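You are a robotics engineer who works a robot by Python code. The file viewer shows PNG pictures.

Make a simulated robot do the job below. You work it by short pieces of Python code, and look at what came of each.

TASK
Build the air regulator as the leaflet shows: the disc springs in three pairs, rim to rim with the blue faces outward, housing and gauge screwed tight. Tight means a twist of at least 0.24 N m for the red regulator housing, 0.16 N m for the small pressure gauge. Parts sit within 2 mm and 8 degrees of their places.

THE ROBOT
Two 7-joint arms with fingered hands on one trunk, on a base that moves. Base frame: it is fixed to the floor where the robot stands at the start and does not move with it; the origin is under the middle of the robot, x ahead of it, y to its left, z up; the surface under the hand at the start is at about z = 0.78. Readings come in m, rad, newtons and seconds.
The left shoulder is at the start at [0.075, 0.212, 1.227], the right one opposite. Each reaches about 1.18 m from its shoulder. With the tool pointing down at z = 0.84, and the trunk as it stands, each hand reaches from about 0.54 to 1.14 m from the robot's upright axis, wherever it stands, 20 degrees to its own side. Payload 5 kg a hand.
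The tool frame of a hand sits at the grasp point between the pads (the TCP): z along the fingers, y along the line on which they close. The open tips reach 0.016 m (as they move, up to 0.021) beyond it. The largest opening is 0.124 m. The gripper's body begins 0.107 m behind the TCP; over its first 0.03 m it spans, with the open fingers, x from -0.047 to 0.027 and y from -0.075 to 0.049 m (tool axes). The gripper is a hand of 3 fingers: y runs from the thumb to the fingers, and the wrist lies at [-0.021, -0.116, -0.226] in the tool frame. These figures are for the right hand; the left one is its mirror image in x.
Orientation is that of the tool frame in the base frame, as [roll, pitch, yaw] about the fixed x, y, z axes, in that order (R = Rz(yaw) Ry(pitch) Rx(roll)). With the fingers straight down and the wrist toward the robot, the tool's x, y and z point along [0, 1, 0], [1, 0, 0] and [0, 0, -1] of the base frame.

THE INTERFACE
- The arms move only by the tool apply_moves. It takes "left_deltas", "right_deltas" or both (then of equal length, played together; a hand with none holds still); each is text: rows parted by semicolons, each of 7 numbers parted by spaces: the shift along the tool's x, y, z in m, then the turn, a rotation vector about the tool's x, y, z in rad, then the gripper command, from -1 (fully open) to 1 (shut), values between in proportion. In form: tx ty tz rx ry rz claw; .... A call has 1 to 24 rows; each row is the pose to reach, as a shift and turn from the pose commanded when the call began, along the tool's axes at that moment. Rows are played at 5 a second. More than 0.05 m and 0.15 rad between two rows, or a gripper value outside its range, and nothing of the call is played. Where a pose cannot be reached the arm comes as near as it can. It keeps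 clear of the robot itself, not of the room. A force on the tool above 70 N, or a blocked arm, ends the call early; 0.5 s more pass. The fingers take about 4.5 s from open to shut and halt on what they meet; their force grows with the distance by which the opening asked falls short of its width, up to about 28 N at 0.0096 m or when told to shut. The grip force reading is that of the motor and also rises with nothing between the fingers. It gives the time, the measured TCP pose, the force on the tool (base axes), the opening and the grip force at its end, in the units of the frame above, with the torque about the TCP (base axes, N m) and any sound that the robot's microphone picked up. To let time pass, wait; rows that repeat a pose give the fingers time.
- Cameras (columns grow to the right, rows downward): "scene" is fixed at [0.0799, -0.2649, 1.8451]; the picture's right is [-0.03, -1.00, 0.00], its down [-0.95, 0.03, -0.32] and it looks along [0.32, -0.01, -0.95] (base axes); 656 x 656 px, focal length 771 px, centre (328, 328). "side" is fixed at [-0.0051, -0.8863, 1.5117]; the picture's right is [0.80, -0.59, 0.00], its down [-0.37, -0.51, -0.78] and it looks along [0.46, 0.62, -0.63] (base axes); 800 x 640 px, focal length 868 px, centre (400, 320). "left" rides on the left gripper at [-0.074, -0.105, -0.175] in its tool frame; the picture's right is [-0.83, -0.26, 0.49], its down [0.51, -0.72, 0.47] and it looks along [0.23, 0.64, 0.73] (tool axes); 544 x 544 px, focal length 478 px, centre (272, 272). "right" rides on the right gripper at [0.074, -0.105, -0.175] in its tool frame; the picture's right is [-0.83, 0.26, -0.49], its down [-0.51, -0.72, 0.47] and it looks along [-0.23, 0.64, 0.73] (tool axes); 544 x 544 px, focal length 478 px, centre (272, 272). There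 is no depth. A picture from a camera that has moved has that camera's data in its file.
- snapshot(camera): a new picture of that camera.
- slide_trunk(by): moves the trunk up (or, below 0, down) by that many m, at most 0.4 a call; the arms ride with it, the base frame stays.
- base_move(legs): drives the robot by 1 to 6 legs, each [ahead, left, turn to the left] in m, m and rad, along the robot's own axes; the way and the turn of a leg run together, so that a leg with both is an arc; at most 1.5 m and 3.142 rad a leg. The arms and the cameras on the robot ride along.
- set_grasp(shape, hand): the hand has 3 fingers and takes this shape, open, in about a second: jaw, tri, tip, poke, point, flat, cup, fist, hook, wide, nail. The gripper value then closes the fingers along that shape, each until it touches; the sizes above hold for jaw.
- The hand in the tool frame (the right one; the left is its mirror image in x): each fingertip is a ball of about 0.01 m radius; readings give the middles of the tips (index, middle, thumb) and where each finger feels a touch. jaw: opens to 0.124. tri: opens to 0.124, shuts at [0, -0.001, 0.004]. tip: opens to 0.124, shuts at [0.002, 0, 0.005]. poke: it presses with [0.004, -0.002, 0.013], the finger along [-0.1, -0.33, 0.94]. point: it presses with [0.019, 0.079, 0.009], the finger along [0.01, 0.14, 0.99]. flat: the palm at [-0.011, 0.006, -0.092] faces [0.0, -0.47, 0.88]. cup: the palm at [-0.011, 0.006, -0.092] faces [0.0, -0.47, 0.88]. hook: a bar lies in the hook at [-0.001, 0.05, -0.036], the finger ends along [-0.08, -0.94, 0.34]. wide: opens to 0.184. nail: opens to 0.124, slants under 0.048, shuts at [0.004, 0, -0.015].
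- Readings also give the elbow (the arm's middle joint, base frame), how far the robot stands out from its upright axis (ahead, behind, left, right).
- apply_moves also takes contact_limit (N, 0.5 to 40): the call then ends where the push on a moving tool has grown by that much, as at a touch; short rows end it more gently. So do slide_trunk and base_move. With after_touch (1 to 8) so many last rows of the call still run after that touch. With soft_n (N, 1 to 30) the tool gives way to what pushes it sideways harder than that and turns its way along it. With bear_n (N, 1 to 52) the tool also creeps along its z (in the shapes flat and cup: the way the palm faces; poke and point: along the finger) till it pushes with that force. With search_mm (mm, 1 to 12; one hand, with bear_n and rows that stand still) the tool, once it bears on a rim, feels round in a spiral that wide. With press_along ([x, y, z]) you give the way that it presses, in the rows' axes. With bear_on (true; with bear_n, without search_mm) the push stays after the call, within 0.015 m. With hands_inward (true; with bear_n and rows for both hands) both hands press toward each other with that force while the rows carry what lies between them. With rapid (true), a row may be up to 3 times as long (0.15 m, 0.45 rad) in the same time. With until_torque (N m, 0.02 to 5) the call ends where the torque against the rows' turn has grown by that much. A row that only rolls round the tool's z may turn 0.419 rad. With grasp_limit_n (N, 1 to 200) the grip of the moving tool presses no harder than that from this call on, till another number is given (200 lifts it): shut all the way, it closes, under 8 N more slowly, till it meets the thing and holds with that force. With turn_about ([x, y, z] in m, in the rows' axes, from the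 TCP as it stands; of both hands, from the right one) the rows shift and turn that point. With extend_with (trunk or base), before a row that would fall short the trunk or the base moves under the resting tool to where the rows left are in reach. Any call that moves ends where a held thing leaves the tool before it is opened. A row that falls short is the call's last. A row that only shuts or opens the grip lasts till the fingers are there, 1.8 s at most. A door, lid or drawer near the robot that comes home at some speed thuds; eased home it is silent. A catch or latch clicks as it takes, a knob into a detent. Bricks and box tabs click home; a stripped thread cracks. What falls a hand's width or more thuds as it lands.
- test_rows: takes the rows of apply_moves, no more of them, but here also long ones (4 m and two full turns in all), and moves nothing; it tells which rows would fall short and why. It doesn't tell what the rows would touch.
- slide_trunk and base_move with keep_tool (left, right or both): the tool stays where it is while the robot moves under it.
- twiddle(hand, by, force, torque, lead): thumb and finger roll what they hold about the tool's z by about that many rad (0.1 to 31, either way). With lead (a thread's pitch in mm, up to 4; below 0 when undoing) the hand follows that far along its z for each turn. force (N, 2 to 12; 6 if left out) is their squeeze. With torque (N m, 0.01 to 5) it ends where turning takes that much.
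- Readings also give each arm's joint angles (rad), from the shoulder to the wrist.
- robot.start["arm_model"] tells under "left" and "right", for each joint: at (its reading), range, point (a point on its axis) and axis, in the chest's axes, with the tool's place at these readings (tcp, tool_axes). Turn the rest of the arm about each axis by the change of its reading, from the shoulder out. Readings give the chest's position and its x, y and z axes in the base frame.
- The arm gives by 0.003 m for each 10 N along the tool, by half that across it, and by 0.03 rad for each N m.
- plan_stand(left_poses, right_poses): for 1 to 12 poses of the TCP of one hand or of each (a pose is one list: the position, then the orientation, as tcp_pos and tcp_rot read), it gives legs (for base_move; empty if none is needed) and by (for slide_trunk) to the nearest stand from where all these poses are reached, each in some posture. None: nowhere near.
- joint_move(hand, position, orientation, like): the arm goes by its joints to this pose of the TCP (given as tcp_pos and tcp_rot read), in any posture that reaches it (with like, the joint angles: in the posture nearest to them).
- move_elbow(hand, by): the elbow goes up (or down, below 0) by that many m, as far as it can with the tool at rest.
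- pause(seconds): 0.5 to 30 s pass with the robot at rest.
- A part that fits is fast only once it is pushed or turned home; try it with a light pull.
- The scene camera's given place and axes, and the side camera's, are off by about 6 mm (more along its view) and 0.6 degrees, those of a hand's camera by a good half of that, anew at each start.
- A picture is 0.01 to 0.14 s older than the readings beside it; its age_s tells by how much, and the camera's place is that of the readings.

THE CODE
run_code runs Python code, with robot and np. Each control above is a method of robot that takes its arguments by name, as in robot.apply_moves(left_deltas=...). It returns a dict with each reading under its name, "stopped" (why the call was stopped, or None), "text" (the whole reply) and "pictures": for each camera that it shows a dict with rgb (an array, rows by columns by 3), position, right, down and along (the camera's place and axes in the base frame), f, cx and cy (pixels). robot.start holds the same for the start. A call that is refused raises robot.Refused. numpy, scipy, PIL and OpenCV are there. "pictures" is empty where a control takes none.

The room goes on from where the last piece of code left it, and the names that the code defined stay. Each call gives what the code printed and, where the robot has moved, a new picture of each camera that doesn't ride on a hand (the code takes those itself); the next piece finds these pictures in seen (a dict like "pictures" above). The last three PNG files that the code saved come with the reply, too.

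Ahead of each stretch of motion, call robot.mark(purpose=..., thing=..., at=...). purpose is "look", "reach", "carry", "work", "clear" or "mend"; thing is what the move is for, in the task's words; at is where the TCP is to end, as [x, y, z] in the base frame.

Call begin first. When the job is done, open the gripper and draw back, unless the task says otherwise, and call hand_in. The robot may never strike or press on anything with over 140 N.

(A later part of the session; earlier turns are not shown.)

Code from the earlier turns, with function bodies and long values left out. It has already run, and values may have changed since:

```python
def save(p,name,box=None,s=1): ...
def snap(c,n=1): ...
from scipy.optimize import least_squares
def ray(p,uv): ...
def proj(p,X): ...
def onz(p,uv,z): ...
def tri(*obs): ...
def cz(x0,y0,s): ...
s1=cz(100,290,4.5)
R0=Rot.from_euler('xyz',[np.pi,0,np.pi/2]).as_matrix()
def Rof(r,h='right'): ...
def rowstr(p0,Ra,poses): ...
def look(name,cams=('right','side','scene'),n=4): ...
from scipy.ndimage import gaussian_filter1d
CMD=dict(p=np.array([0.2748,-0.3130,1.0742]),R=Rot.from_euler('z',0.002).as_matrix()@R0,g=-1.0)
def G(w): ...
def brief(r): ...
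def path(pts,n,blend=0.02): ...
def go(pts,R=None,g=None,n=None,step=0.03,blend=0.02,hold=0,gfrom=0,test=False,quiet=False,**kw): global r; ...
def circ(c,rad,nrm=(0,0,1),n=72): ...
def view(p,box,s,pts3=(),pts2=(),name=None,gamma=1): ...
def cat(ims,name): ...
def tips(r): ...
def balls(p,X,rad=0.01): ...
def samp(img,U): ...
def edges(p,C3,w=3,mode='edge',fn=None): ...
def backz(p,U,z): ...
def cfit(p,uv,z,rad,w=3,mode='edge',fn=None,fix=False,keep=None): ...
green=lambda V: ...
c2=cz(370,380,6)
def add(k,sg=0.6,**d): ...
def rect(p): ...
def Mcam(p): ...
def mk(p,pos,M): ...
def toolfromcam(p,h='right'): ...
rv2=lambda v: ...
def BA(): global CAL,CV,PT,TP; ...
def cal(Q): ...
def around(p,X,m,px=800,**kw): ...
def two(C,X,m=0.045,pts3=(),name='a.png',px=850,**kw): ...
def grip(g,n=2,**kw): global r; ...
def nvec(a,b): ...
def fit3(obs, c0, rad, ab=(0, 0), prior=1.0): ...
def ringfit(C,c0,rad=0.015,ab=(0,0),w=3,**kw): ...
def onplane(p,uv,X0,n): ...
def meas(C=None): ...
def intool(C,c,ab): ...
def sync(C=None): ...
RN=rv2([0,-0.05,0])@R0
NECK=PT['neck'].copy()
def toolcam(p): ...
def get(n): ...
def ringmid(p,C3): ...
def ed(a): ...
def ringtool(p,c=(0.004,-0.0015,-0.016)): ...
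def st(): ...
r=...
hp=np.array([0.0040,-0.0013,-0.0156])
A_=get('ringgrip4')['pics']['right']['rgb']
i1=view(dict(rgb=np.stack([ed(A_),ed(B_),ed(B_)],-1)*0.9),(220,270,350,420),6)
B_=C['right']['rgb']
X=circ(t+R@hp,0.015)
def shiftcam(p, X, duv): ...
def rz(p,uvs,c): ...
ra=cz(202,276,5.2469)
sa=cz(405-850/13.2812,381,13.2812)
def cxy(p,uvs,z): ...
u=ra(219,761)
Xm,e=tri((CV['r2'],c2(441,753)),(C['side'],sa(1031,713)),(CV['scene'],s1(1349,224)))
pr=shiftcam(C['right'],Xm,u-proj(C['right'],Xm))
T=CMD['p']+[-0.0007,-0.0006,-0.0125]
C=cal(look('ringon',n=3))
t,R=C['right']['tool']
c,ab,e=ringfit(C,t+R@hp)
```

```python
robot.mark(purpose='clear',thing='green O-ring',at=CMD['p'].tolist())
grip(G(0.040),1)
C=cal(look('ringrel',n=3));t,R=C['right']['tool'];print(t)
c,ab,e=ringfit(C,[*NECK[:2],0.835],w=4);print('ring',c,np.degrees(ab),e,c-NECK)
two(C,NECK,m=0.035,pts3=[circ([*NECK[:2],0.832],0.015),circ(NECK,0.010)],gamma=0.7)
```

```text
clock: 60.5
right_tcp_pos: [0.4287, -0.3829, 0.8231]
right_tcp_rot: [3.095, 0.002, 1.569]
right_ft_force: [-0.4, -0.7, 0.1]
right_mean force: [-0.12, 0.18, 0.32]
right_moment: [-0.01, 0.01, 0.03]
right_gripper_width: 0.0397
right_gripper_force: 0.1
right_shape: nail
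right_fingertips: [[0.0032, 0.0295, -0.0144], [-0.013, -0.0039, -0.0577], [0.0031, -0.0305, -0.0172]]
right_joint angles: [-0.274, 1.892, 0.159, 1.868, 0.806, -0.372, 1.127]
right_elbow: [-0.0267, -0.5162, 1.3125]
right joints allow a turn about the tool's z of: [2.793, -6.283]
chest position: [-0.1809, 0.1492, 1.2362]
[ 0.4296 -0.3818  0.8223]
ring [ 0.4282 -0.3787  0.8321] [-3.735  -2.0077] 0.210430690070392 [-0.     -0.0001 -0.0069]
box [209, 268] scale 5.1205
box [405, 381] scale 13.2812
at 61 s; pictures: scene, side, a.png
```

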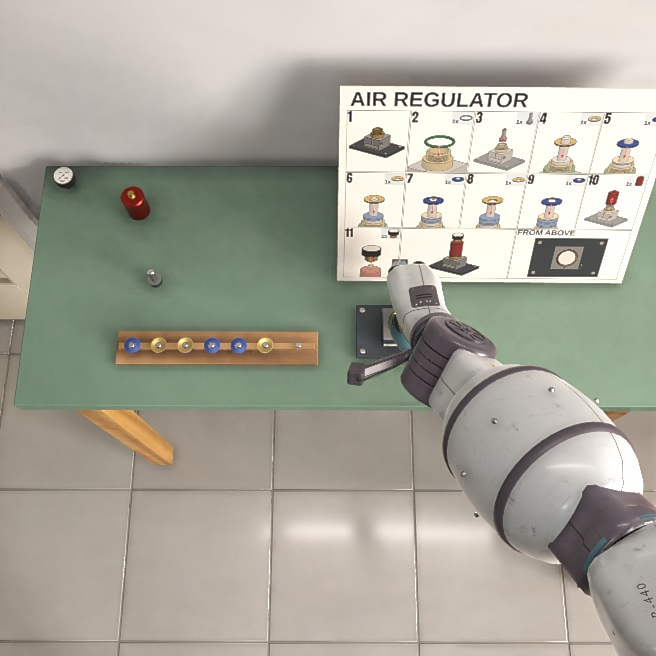

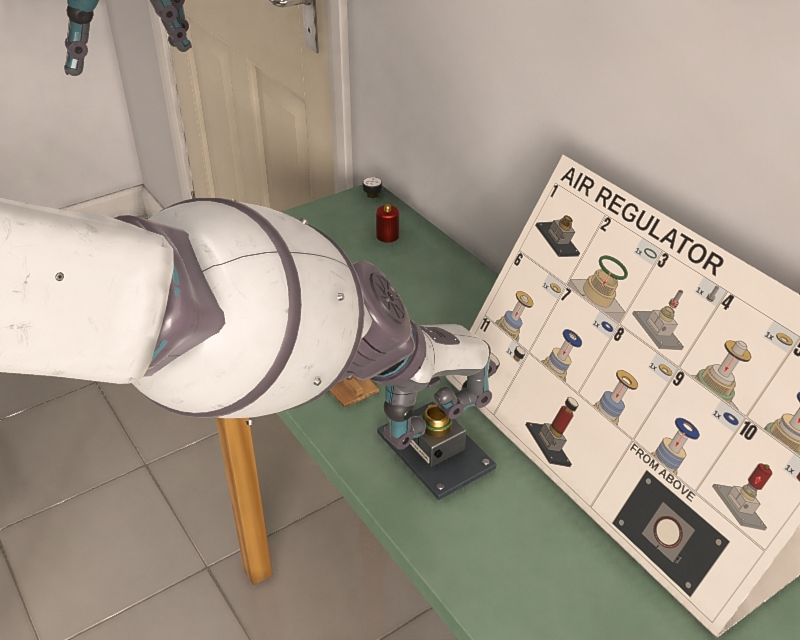

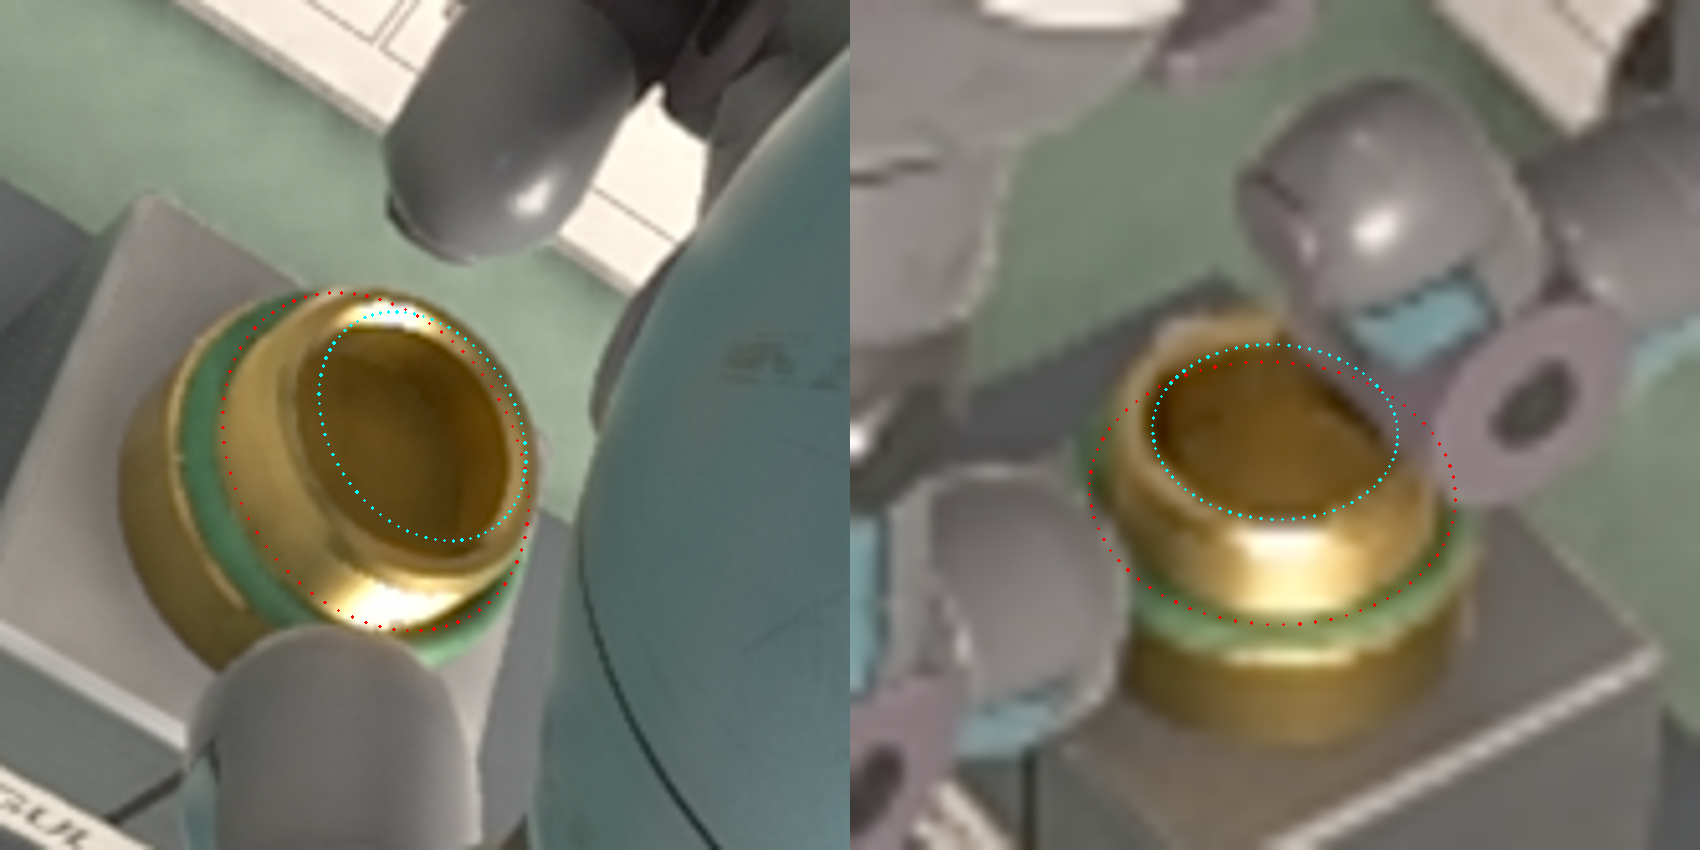

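```python
ST=PT['stemtop'].copy()
hs=np.array([0.004,-0.001,-0.0155])
T=np.array([ST[0],ST[1],ST[2]-0.008])-RN@hs
robot.mark(purpose='reach',thing='valve stem',at=T.tolist())
go([CMD['p']+[0,0,0.04],[0.47,-0.2,0.875],T+[0,0,0.05],T],g=G(0.024),gfrom=5,n=18,blend=0.025)
C=cal(look('atstem',n=4));t,R=C['right']['tool'];print(t)
two(C,ST-[0,0,0.015],m=0.035,pts3=[circ(ST,0.0045),circ([ST[0],ST[1],0.78],0.0097),tips(r)],gamma=0.7)
cat([around(C[k],NECK,0.03,700,gamma=0.7,pts3=[circ([*NECK[:2],0.8319],0.015,n=24)]) for k in('scene','side')],'b.png')
```

```text
clock: 64.5
right_tcp_pos: [0.5234, -0.0297, 0.7967]
right_tcp_rot: [3.092, 0.004, 1.569]
right_ft_force: [0.4, 0.2, 0.4]
right_moment: [-0.04, 0.05, 0.01]
right_gripper_width: 0.0251
right_gripper_force: 0.0
right_shape: nail
right_fingertips: [[0.005, 0.0223, -0.0148], [-0.013, -0.0043, -0.0567], [0.0029, -0.0224, -0.0171]]
right_joint angles: [-0.846, 2.449, 0.771, 1.89, 0.618, -0.812, 1.77]
right_elbow: [0.2162, -0.3501, 1.2902]
right joints allow a turn about the tool's z of: [1.047, -2.443]
chest position: [-0.181, 0.1494, 1.2365]
cmd [ 0.5229 -0.0296  0.795 ] meas-cmd [ 0.0005 -0.0001  0.0017]
[ 0.5233 -0.0297  0.796 ]
box [198, 278] scale 5.2469
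box [307, 235] scale 17.0
box [379, 297] scale 15.9091
box [409, 385] scale 12.5
at 65 s; pictures: scene, side, a.png, b.png
```

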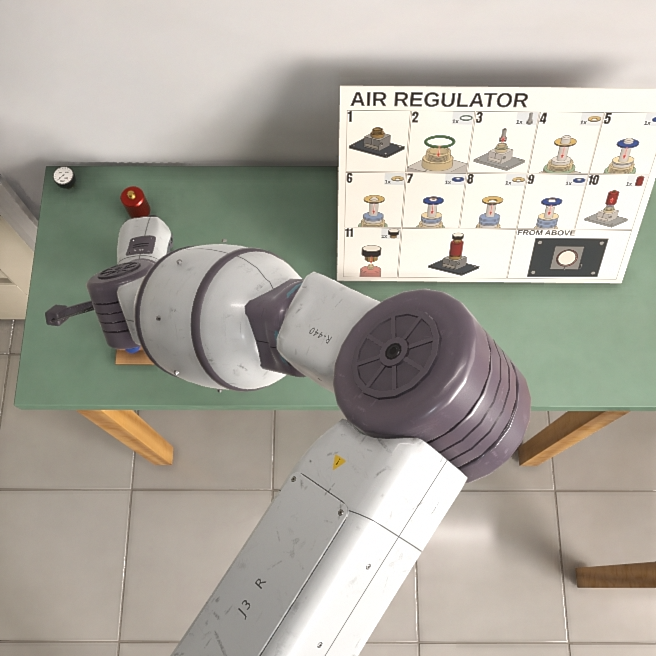

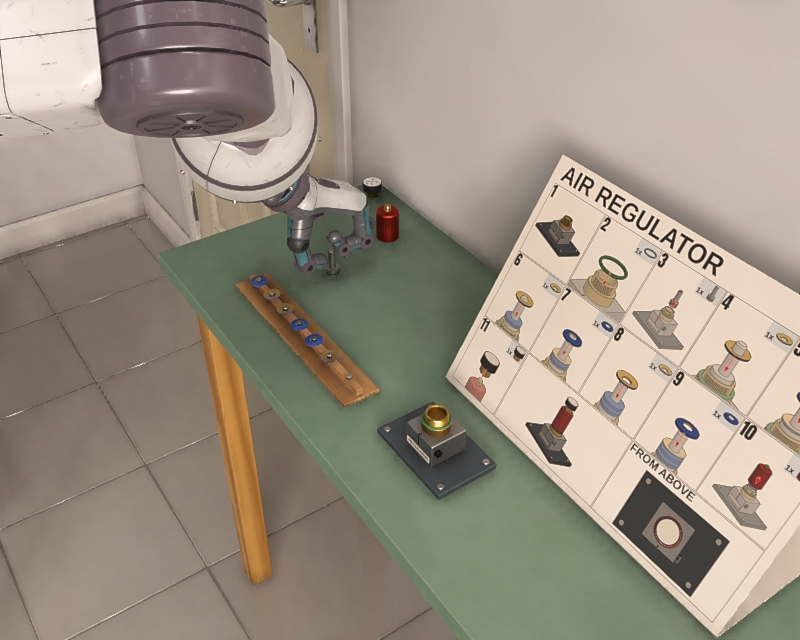

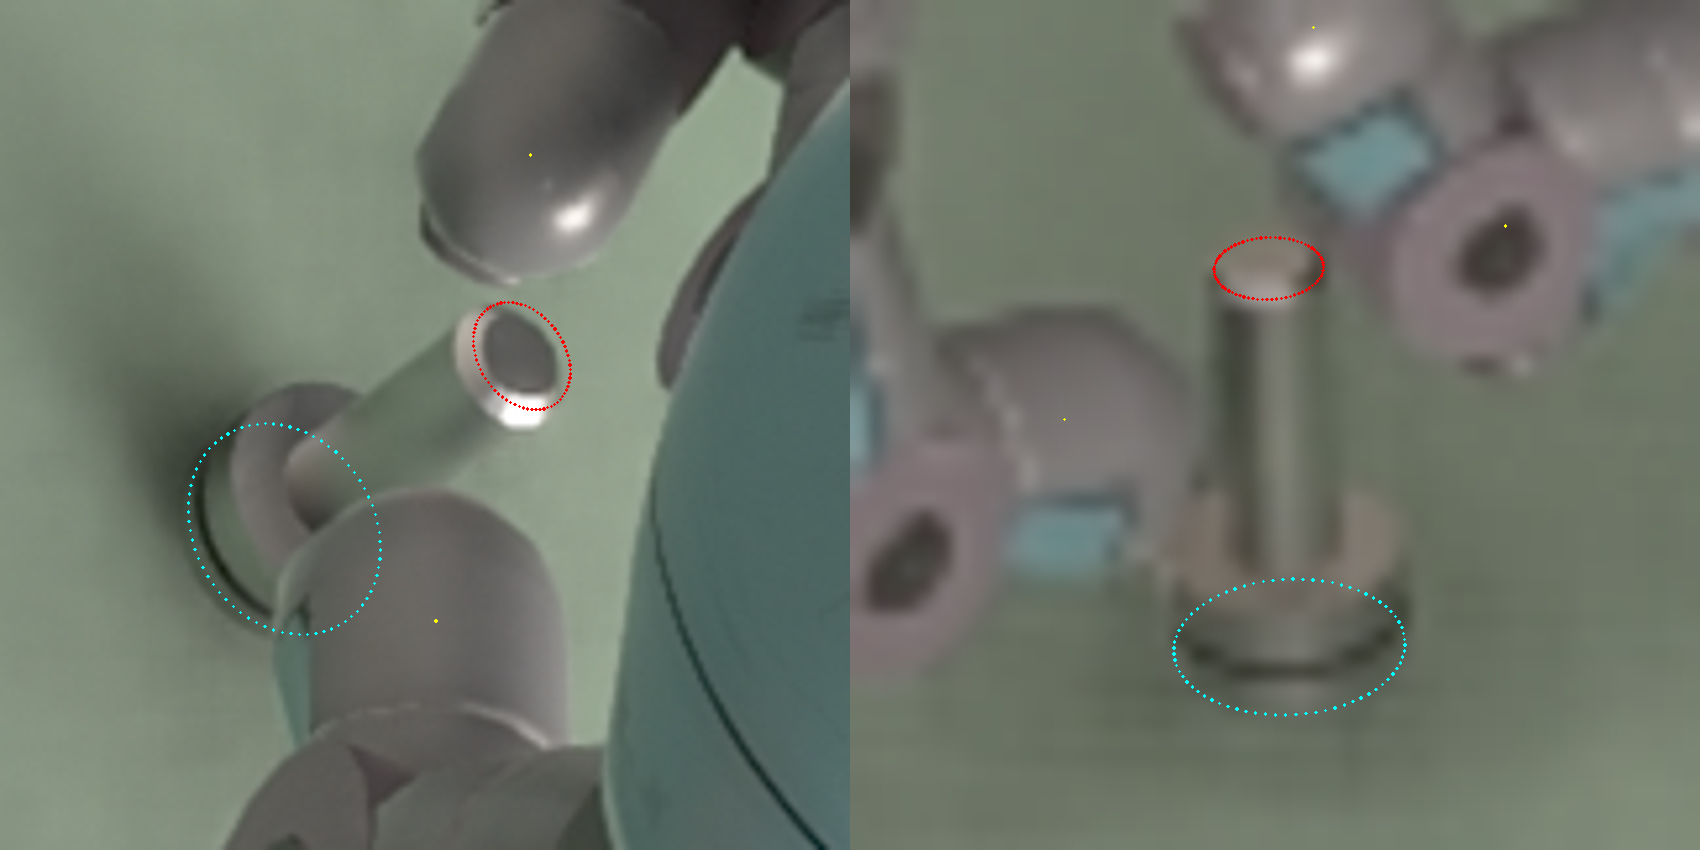

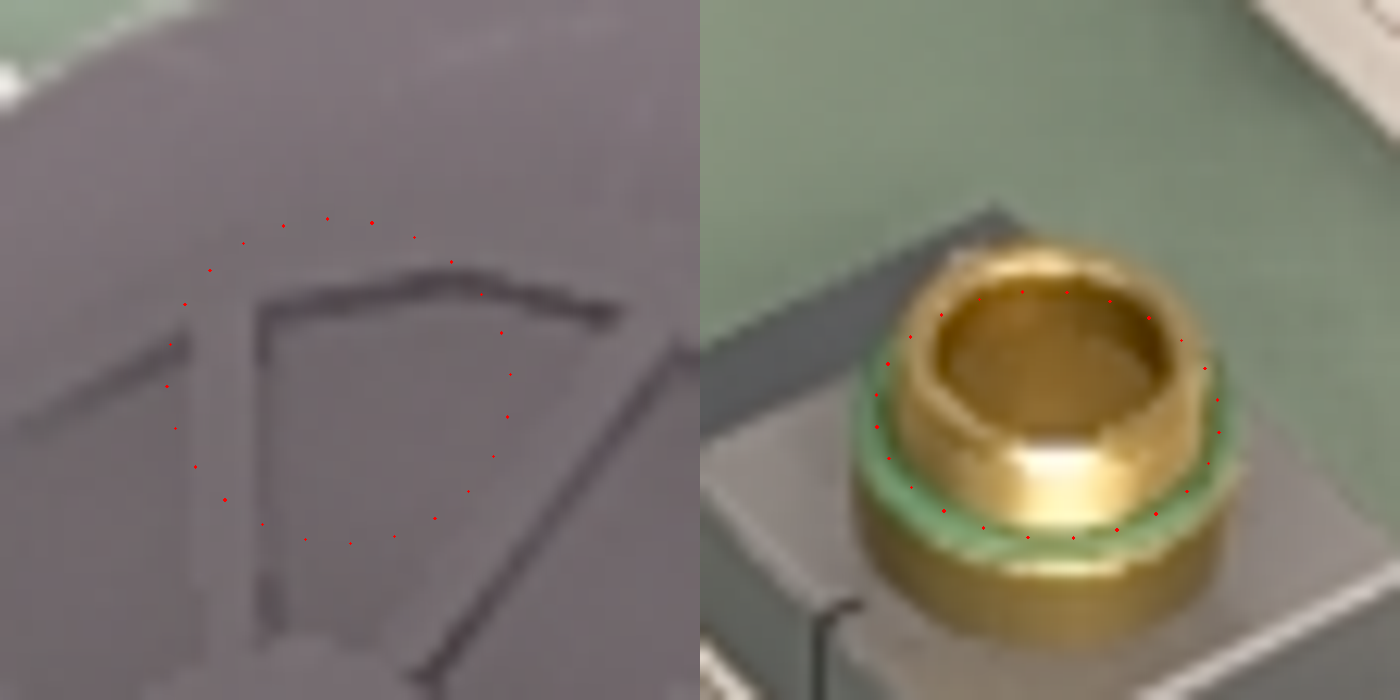

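```python
ra=cz(198,278,5.2469)
X=onz(C['right'],ra(520,355),0.8187);print('rod top in tool',R.T@(X-t))
grip(1,2,grasp_limit_n=7.5)
C=cal(look('stemgrip',n=3));t,R=C['right']['tool'];print(t)
two(C,ST-[0,0,0.015],m=0.035,pts3=[circ(ST,0.0045),circ([ST[0],ST[1],0.78],0.0097),tips(r)],gamma=0.7)
```

```text
rod top in tool [ 0.0043 -0.0012 -0.0228]
clock: 66.4
right_tcp_pos: [0.5233, -0.0302, 0.7962]
right_tcp_rot: [3.092, 0.004, 1.569]
right_ft_force: [-0.2, 0.4, -0.2]
right_mean force: [-0.06, 0.06, 0.01]
right_moment: [0.01, 0.01, 0.0]
right_gripper_width: 0.0048
right_gripper_force: 7.3
right_shape: nail
right_fingertips: [[0.0069, 0.0105, -0.0148], [-0.0133, -0.0034, -0.0656], [0.0031, -0.0149, -0.0163]]
right_touch: [[0.0065, 0.0028, -0.0147], -, [0.0045, -0.0074, -0.0162]]
right_joint angles: [-0.846, 2.449, 0.771, 1.89, 0.618, -0.812, 1.77]
right_elbow: [0.2162, -0.3501, 1.2902]
right joints allow a turn about the tool's z of: [1.047, -2.443]
chest position: [-0.1809, 0.1492, 1.2365]
[ 0.5233 -0.0302  0.7955]
box [197, 278] scale 5.2469
box [307, 235] scale 17.0
at 66 s; pictures: scene, side, a.png
```

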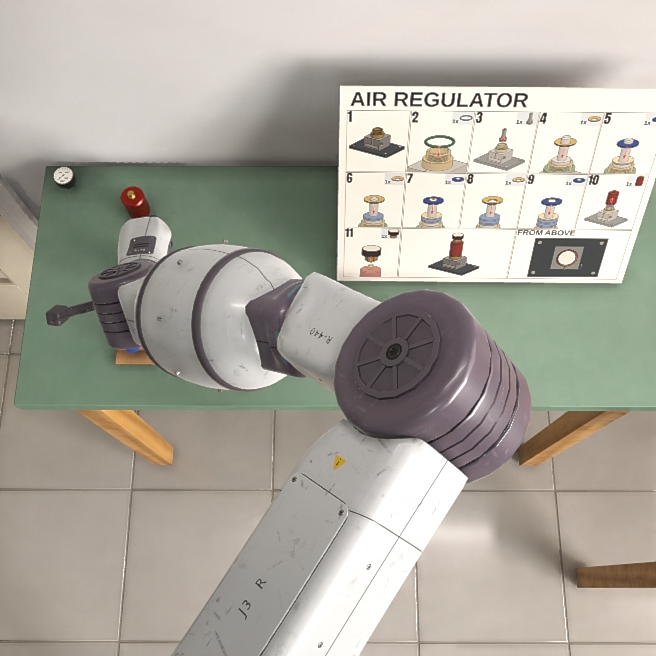

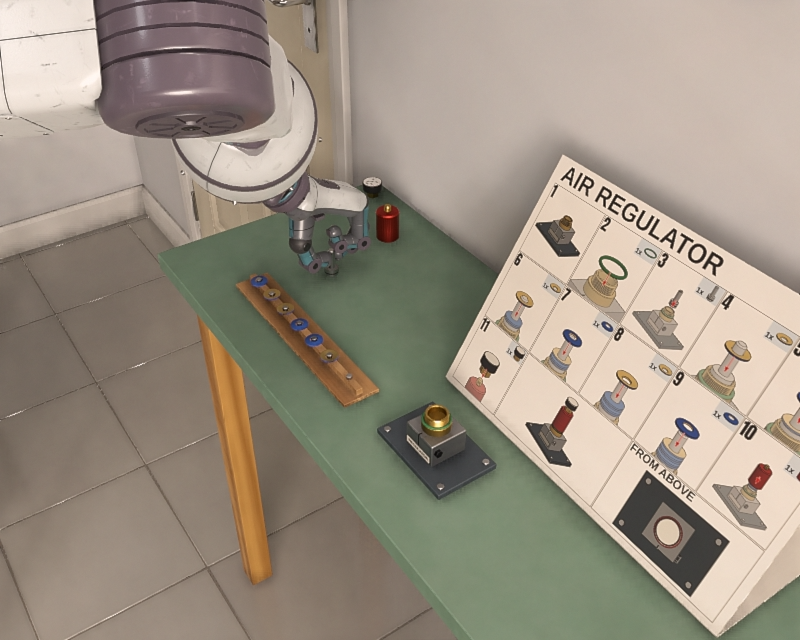

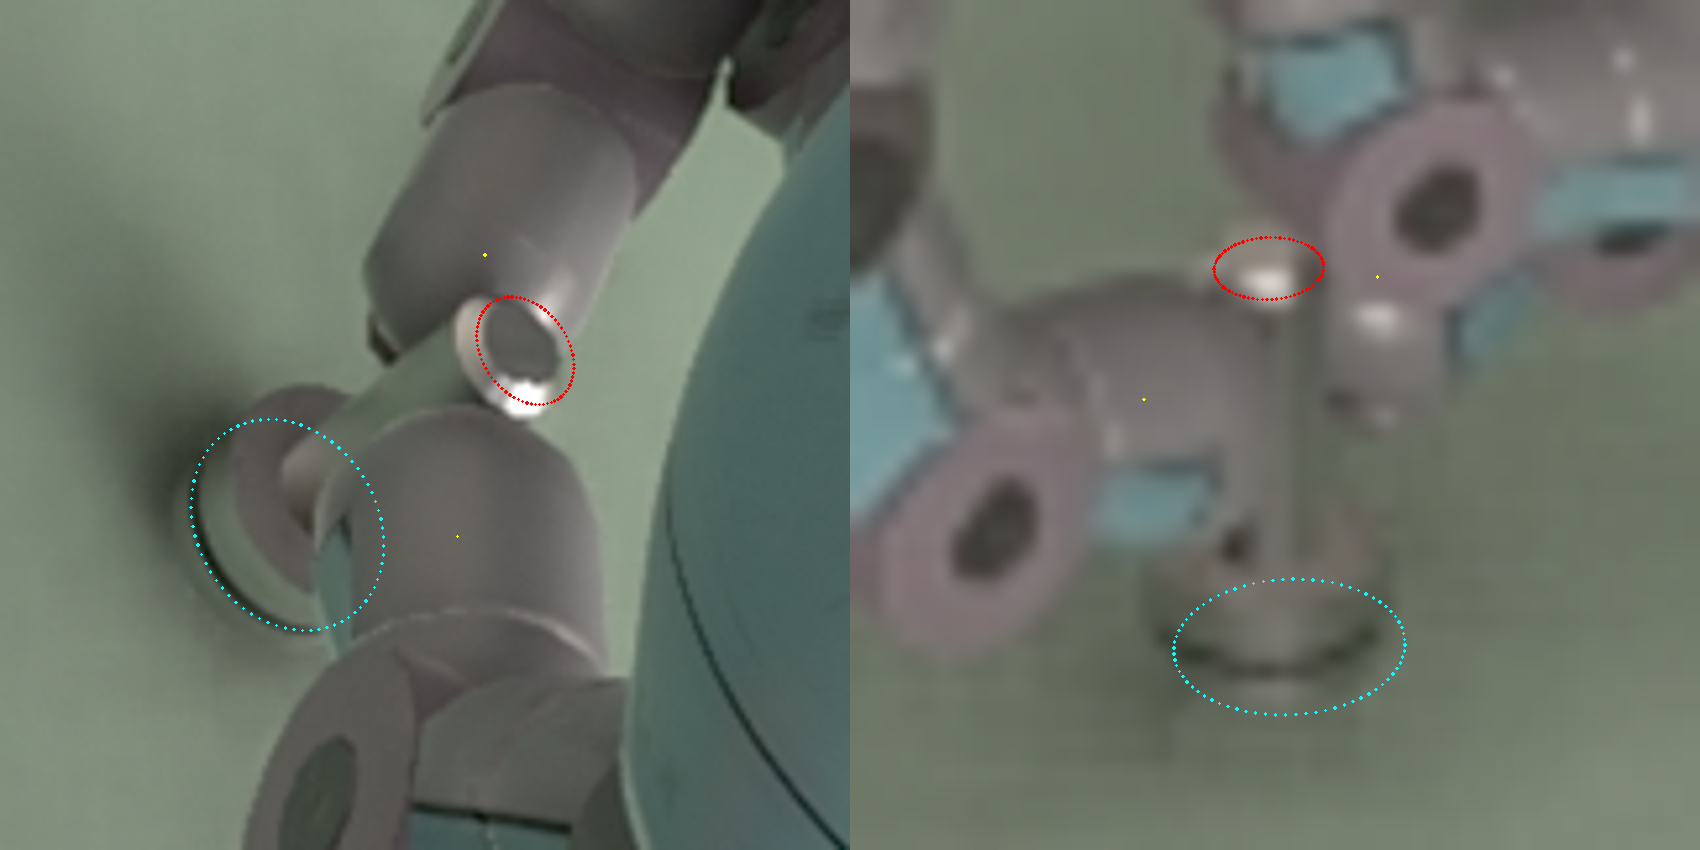

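```python
robot.mark(purpose='carry',thing='valve stem',at=[0.430,-0.383,0.86])
go([CMD['p']+[0,0,0.02]],step=0.007,quiet=True);st()
C=cal(look('stemlift',n=3));t,R=C['right']['tool'];print(t)
if r['stopped']: sync(C)
two(C,ST+[0,0,0.005],m=0.035,pts3=[circ(ST+[0,0,0.02],0.0045),circ([ST[0],ST[1],0.80],0.0097),tips(r)],gamma=0.7)
```

```text
cmd [ 0.5229 -0.0296  0.815 ] meas-cmd [-0.0007 -0.0012  0.0008]
67.9 0.0045 7.8 [[0.0069, 0.0105, -0.0148], [-0.0126, -0.0032, -0.0709], [0.0031, -0.0149, -0.0163]] [[0.0069, 0.0025, -0.0148], None, [0.0053, -0.0068, -0.0162]] None None
[ 0.5221 -0.0305  0.8148]
box [198, 274] scale 5.2469
box [306, 223] scale 17.0
at 68 s; pictures: scene, side, a.png
```

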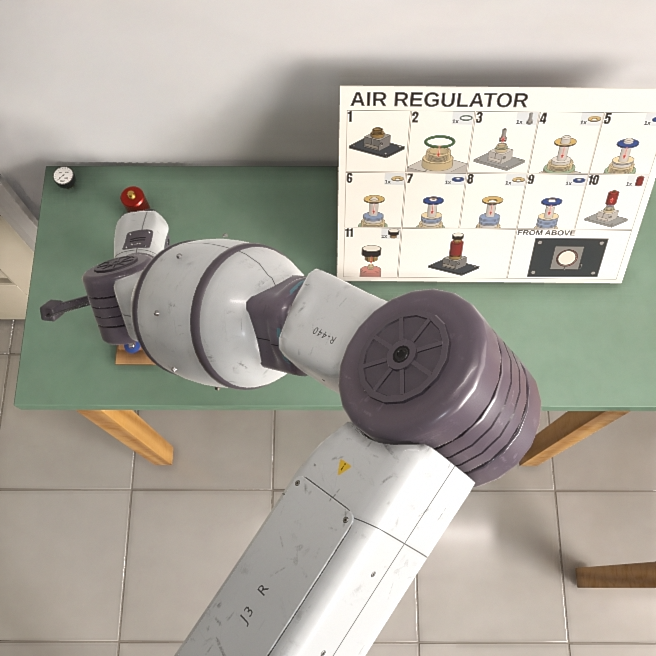

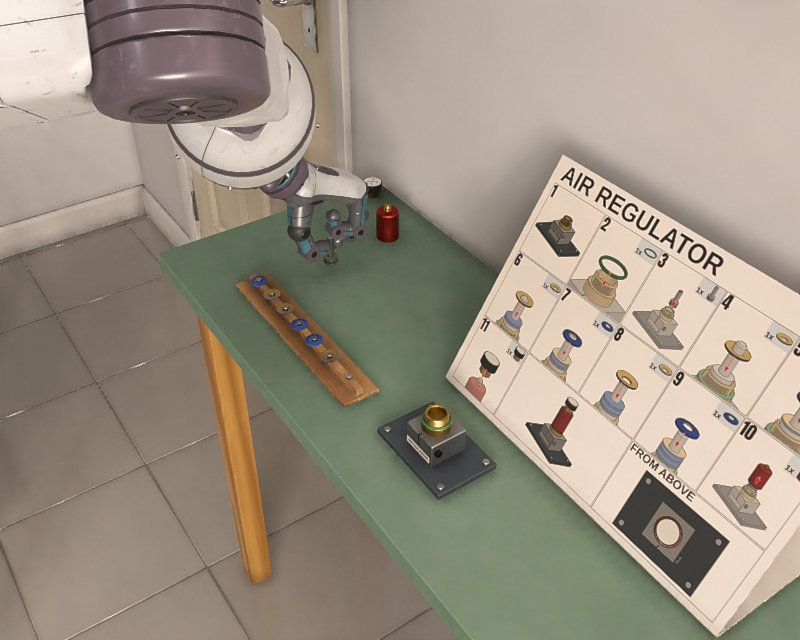

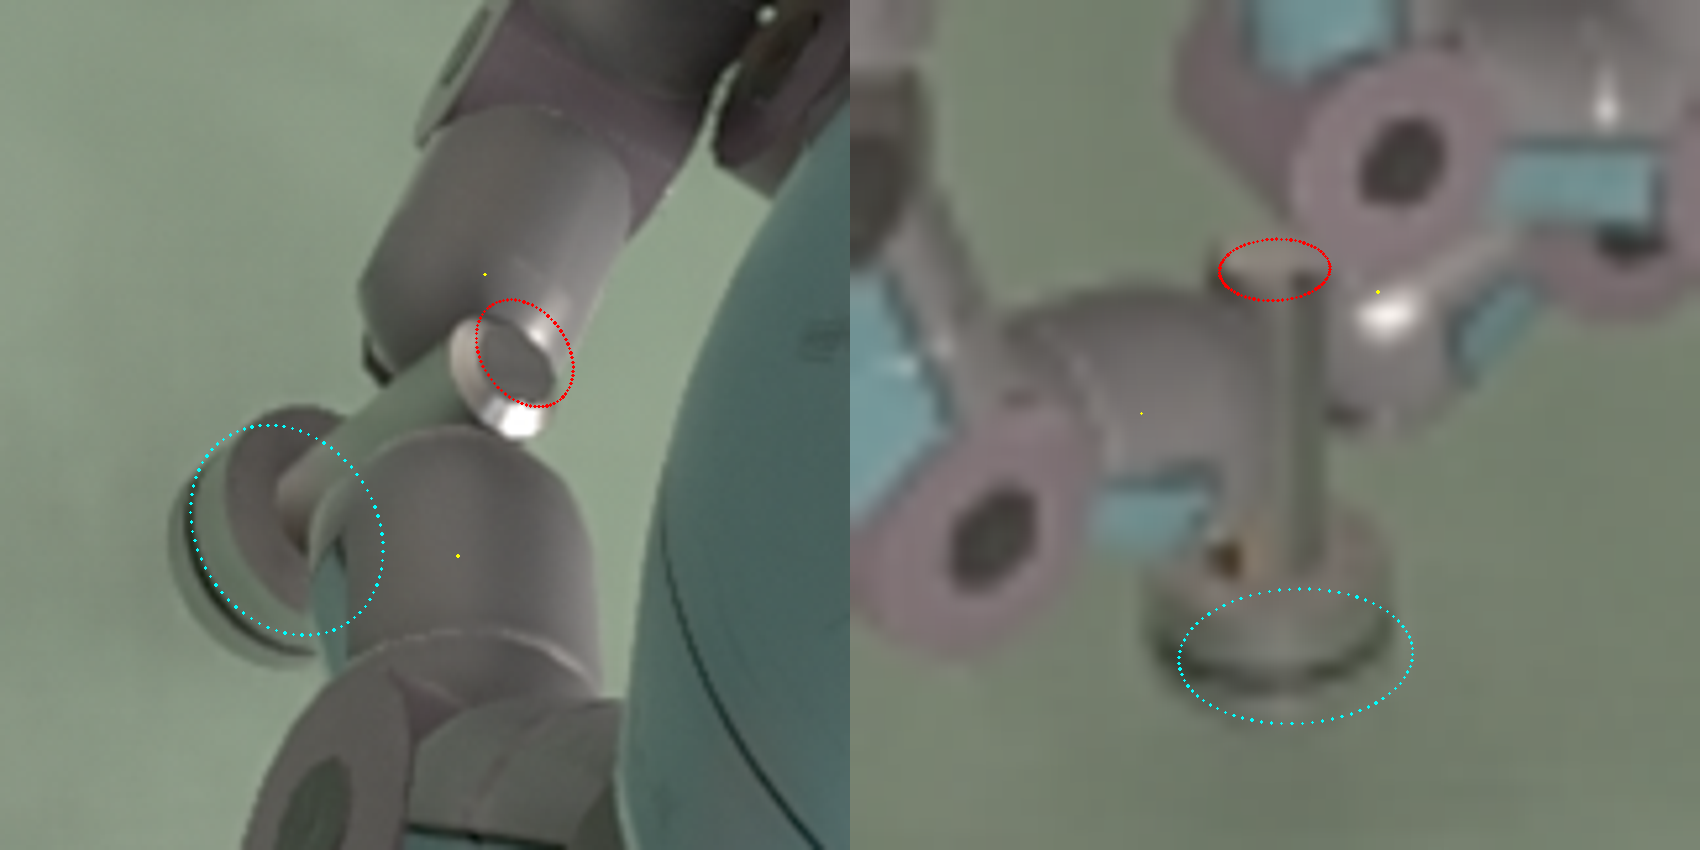

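```python
RAMP=[2.5]
def path(pts,n,blend=0.02):
    pts=np.array(pts,float); L=np.r_[0,np.cumsum(np.linalg.norm(np.diff(pts,axis=0),axis=1))]
    u=np.arange(1,n+1)/n
    a=min(0.5,RAMP[0]/n)
    s=np.where(u<a,u*u/(2*a),np.where(u>1-a,1-a-(1-u)**2/(2*a),u-a/2))/(1-a)
    if L[-1]<1e-6: return np.repeat(pts[-1:],n,0),s
    m=600; ss=np.linspace(0,L[-1],m); D=np.stack([np.interp(ss,L,pts[:,i]) for i in range(3)],1)
    if len(pts)>2:
        E=np.r_[2*D[0]-D[:0:-1],D,2*D[-1]-D[-2::-1]]
        D=gaussian_filter1d(E,blend/2/(L[-1]/m),axis=0)[m-1:2*m-1]
    return np.stack([np.interp(s*L[-1],ss,D[:,i]) for i in range(3)],1),s
RS=rv2([0,-0.10,0])@R0
hb=np.array([0.0052,-0.0042,0.0157])
T=np.array([*NECK[:2],0.843])-RS@hb
robot.mark(purpose='carry',thing='valve stem',at=T.tolist())
RAMP[0]=7
go([[0.50,-0.08,0.85],T+[0.002,0.03,0.014],T+[0,0,0.008],T],R=RS,n=24,blend=0.012,quiet=True);st()
RAMP[0]=2.5
C=cal(look('stemover',n=4));t,R=C['right']['tool'];print(t)
if r['stopped']: sync(C)
def NC(z,rad,n=48): return circ([*NECK[:2],z],rad,n=n)
two(C,NECK+[0,0,0.01],m=0.04,pts3=[circ(t+R@hb,0.0097),NC(0.8305,0.0172),NC(0.8198,0.0169),[Xm]],gamma=0.7)
```

```text
cmd [ 0.4308 -0.3837  0.859 ] meas-cmd [-0.0007 -0.0017  0.0004]
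73.0 0.0045 7.5 [[0.006, 0.0101, -0.0157], [-0.0126, -0.0032, -0.0709], [0.0032, -0.0163, -0.0174]] [[0.0063, 0.0019, -0.0145], None, [0.0048, -0.0066, -0.0156]] None None
[ 0.4308 -0.386   0.8584]
box [165, 284] scale 4.8295
box [400, 370] scale 11.4865
at 73 s; pictures: scene, side, a.png
```

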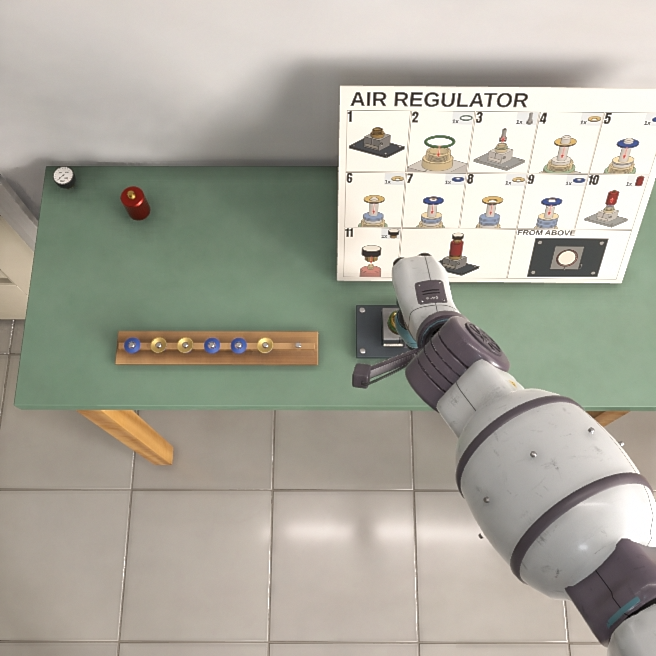

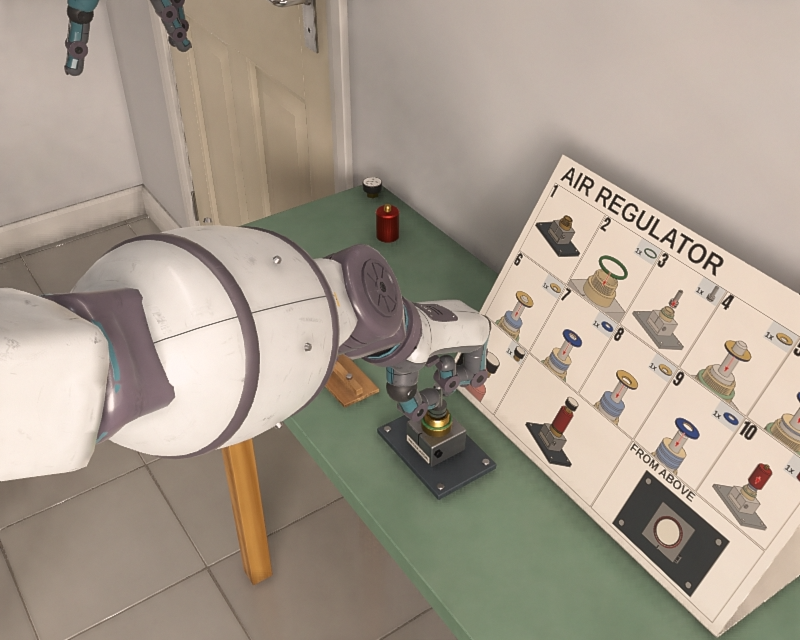

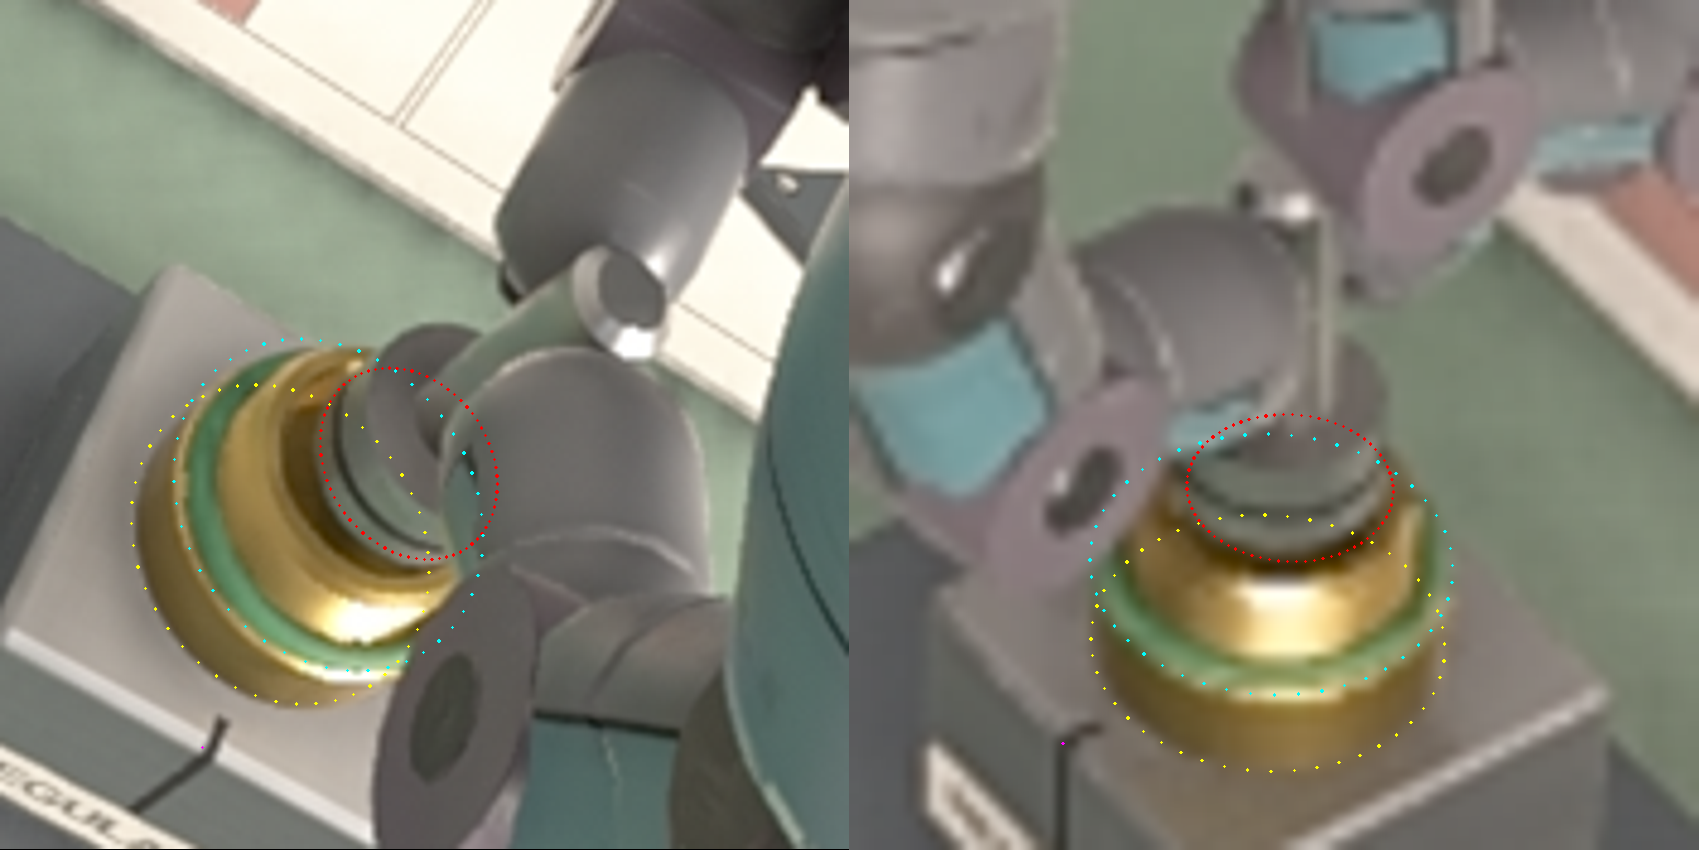

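```python
def arcsel(n,a0,a1):
    a=np.arange(n)*360/n; return ((a-a0)%360)<=((a1-a0)%360)
def cdist(p,C3,E):
    U=proj(p,C3);n=len(U);k=((E[:,None]-U[None])**2).sum(-1).argmin(1);T_=U[(k+1)%n]-U[k-1];T_/=np.linalg.norm(T_,axis=1)[:,None];d=E-U[k]
    return d[:,0]*T_[:,1]-d[:,1]*T_[:,0]
gold=lambda V:(V[...,0]-V[...,2])/(V.sum(-1)+30)
def locneck(p,arc=(85,200),verbose=True):
    c=np.array([*NECK[:2],0.8198]);tot=np.zeros(2)
    for w in(5,2.5,1.5):
        E,s,ok=edges(p,circ(c,0.0169,n=120),w,mode='fall',fn=gold);ok&=arcsel(120,*arc);ok&=s>0.5*np.median(s[ok]);E=E[ok]
        s=least_squares(lambda d:cdist(p,circ(c,0.0169,n=240),E-d),[0.,0.],loss='cauchy',f_scale=0.3,diff_step=None);p=shiftcam(p,c,s.x);tot+=s.x
    if verbose:print('loc shift',tot,'res',np.median(np.abs(s.fun)).round(2),len(E),'tool',p['tool'][0],'vs cmd',p['tool'][0]-CMD['p'])
    return p
C['right']=locneck(C['right']);ra=cz(165,284,4.8295);sa=cz(400-849/11.4865,370,11.4865)
print('mark res',ra(211,755)-proj(C['right'],Xm))
top,e=tri((C['right'],ra(632,293)),(C['side'],sa(1287,178)));print('top',top-NECK,e)
dark=lambda V:-V.mean(-1)
c=np.array([*NECK[:2],0.848])
obs=[(C['right'],np.array([ra(337,420),ra(337,460),ra(352,495),ra(380,528),ra(420,547)])),(C['side'],np.array([sa(1197,480),sa(1235,507),sa(1285,514),sa(1335,503),sa(1372,478)]))]
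c,ab,e=fit3(obs,c,0.0098,prior=0.001);print(c-NECK,e)
for it in range(2):
    obs=[]
    for k,arc in(('right',(85,205)),('side',(170,290))):
        E,s,ok=edges(C[k],circ(c,0.0098),1.5,mode='ridge',fn=dark);ok&=arcsel(72,*arc);obs.append((C[k],E[ok]))
    c,ab,e=fit3(obs,c,0.0098,prior=0.001);print(c-NECK,e)
for rad in(0.0096,0.010):print(rad,fit3(obs,c,rad,prior=0.001)[0]-NECK,fit3(obs,c,rad,prior=0.001)[2])
two(C,NECK+[0,0,0.01],m=0.03,pts3=[circ(c,0.0098,n=36),NC(0.8305,0.0172),NC(0.8198,0.0169),[Xm,top]],gamma=0.7)
```

```text
loc shift [1.4487 0.9559] res 0.09 38 tool [ 0.431  -0.3851  0.8583] vs cmd [ 0.0001 -0.0014 -0.0008]
mark res [0.208  0.4889]
top [-0.0014 -0.0012  0.043 ] [array([ 0.3, -0.7]), array([-0.2,  0.2])]
[-0.0017 -0.0005  0.0088] 0.2542340635177466
[-0.0015 -0.0006  0.009 ] 0.12034091932614548
[-0.0015 -0.0006  0.009 ] 0.10931883974710307
0.0096 [-0.0015 -0.0006  0.0087] 0.13307299725819227
0.01 [-0.0015 -0.0007  0.0092] 0.16182915040813872
box [189, 307] scale 6.4394
box [409, 379] scale 15.1786
at 73 s; pictures: a.png
```

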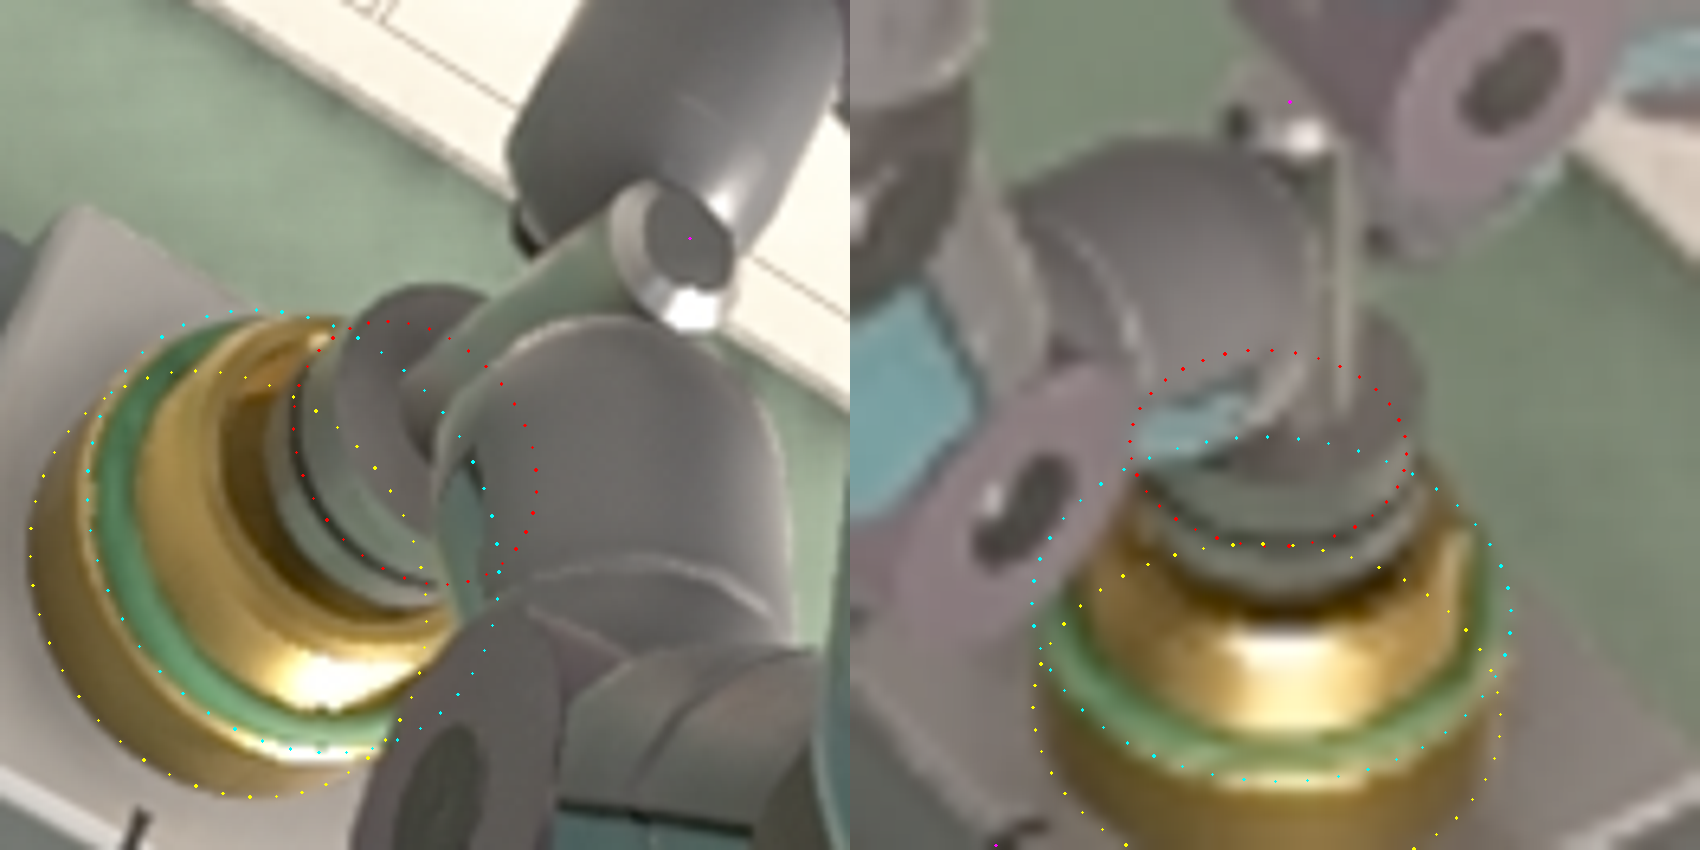

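```python
d=np.array([0.0015,0.0007,0])
T=CMD['p']+d+[0,0,-0.014]
robot.mark(purpose='carry',thing='valve stem',at=T.tolist())
go([CMD['p']+d+[0,0,-0.001],T],n=12,blend=0.001,contact_limit=4)
C=cal(look('stemin',n=4));t,R=C['right']['tool'];print(t)
C['right']=locneck(C['right'])
if r['stopped']: CMD['p'][2]=meas(C)[2]
two(C,NECK+[0,0,0.01],m=0.035,pts3=[NC(0.8305,0.0172),NC(0.8198,0.0169),[Xm]],gamma=0.7)
```

```text
STOPPED stopped in row 12 (right hand): the force on the tool changed by as much as was asked; the commanded pose now lies on the row's line, as far along as the tool got
clock: 76.2
right_tcp_pos: [0.4327, -0.3845, 0.847]
right_tcp_rot: [3.039, -0.002, 1.575]
right_ft_force: [1.0, -0.3, 0.5]
right_moment: [-0.01, 0.05, 0.03]
right_gripper_width: 0.0049
right_gripper_force: 7.9
right_shape: nail
right_fingertips: [[0.0066, 0.0089, -0.0146], [-0.0126, -0.0032, -0.0709], [0.0032, -0.0163, -0.0174]]
right_touch: [[0.0058, 0.0019, -0.0158], -, [0.0052, -0.0079, -0.0152]]
right_joint angles: [-0.25, 1.749, 0.264, 1.897, 0.862, -0.454, 0.946]
right_elbow: [-0.0733, -0.5317, 1.2738]
right joints allow a turn about the tool's z of: [2.443, -0.175]
chest position: [-0.1811, 0.1493, 1.2365]
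stopped in row 12 (right hand): the force on the tool changed by as much as was asked; the commanded pose now lies on the row's line, as far along as the tool got
cmd [ 0.4323 -0.383   0.845 ] meas-cmd [ 0.0004 -0.0015  0.002 ]
[ 0.4321 -0.3846  0.8473]
loc shift [1.9607 1.6879] res 0.01 38 tool [ 0.4325 -0.3835  0.8471] vs cmd [ 0.0001 -0.0005  0.0021]
box [189, 287] scale 5.3125
box [404, 374] scale 12.8788
at 76 s; pictures: scene, side, a.png
```

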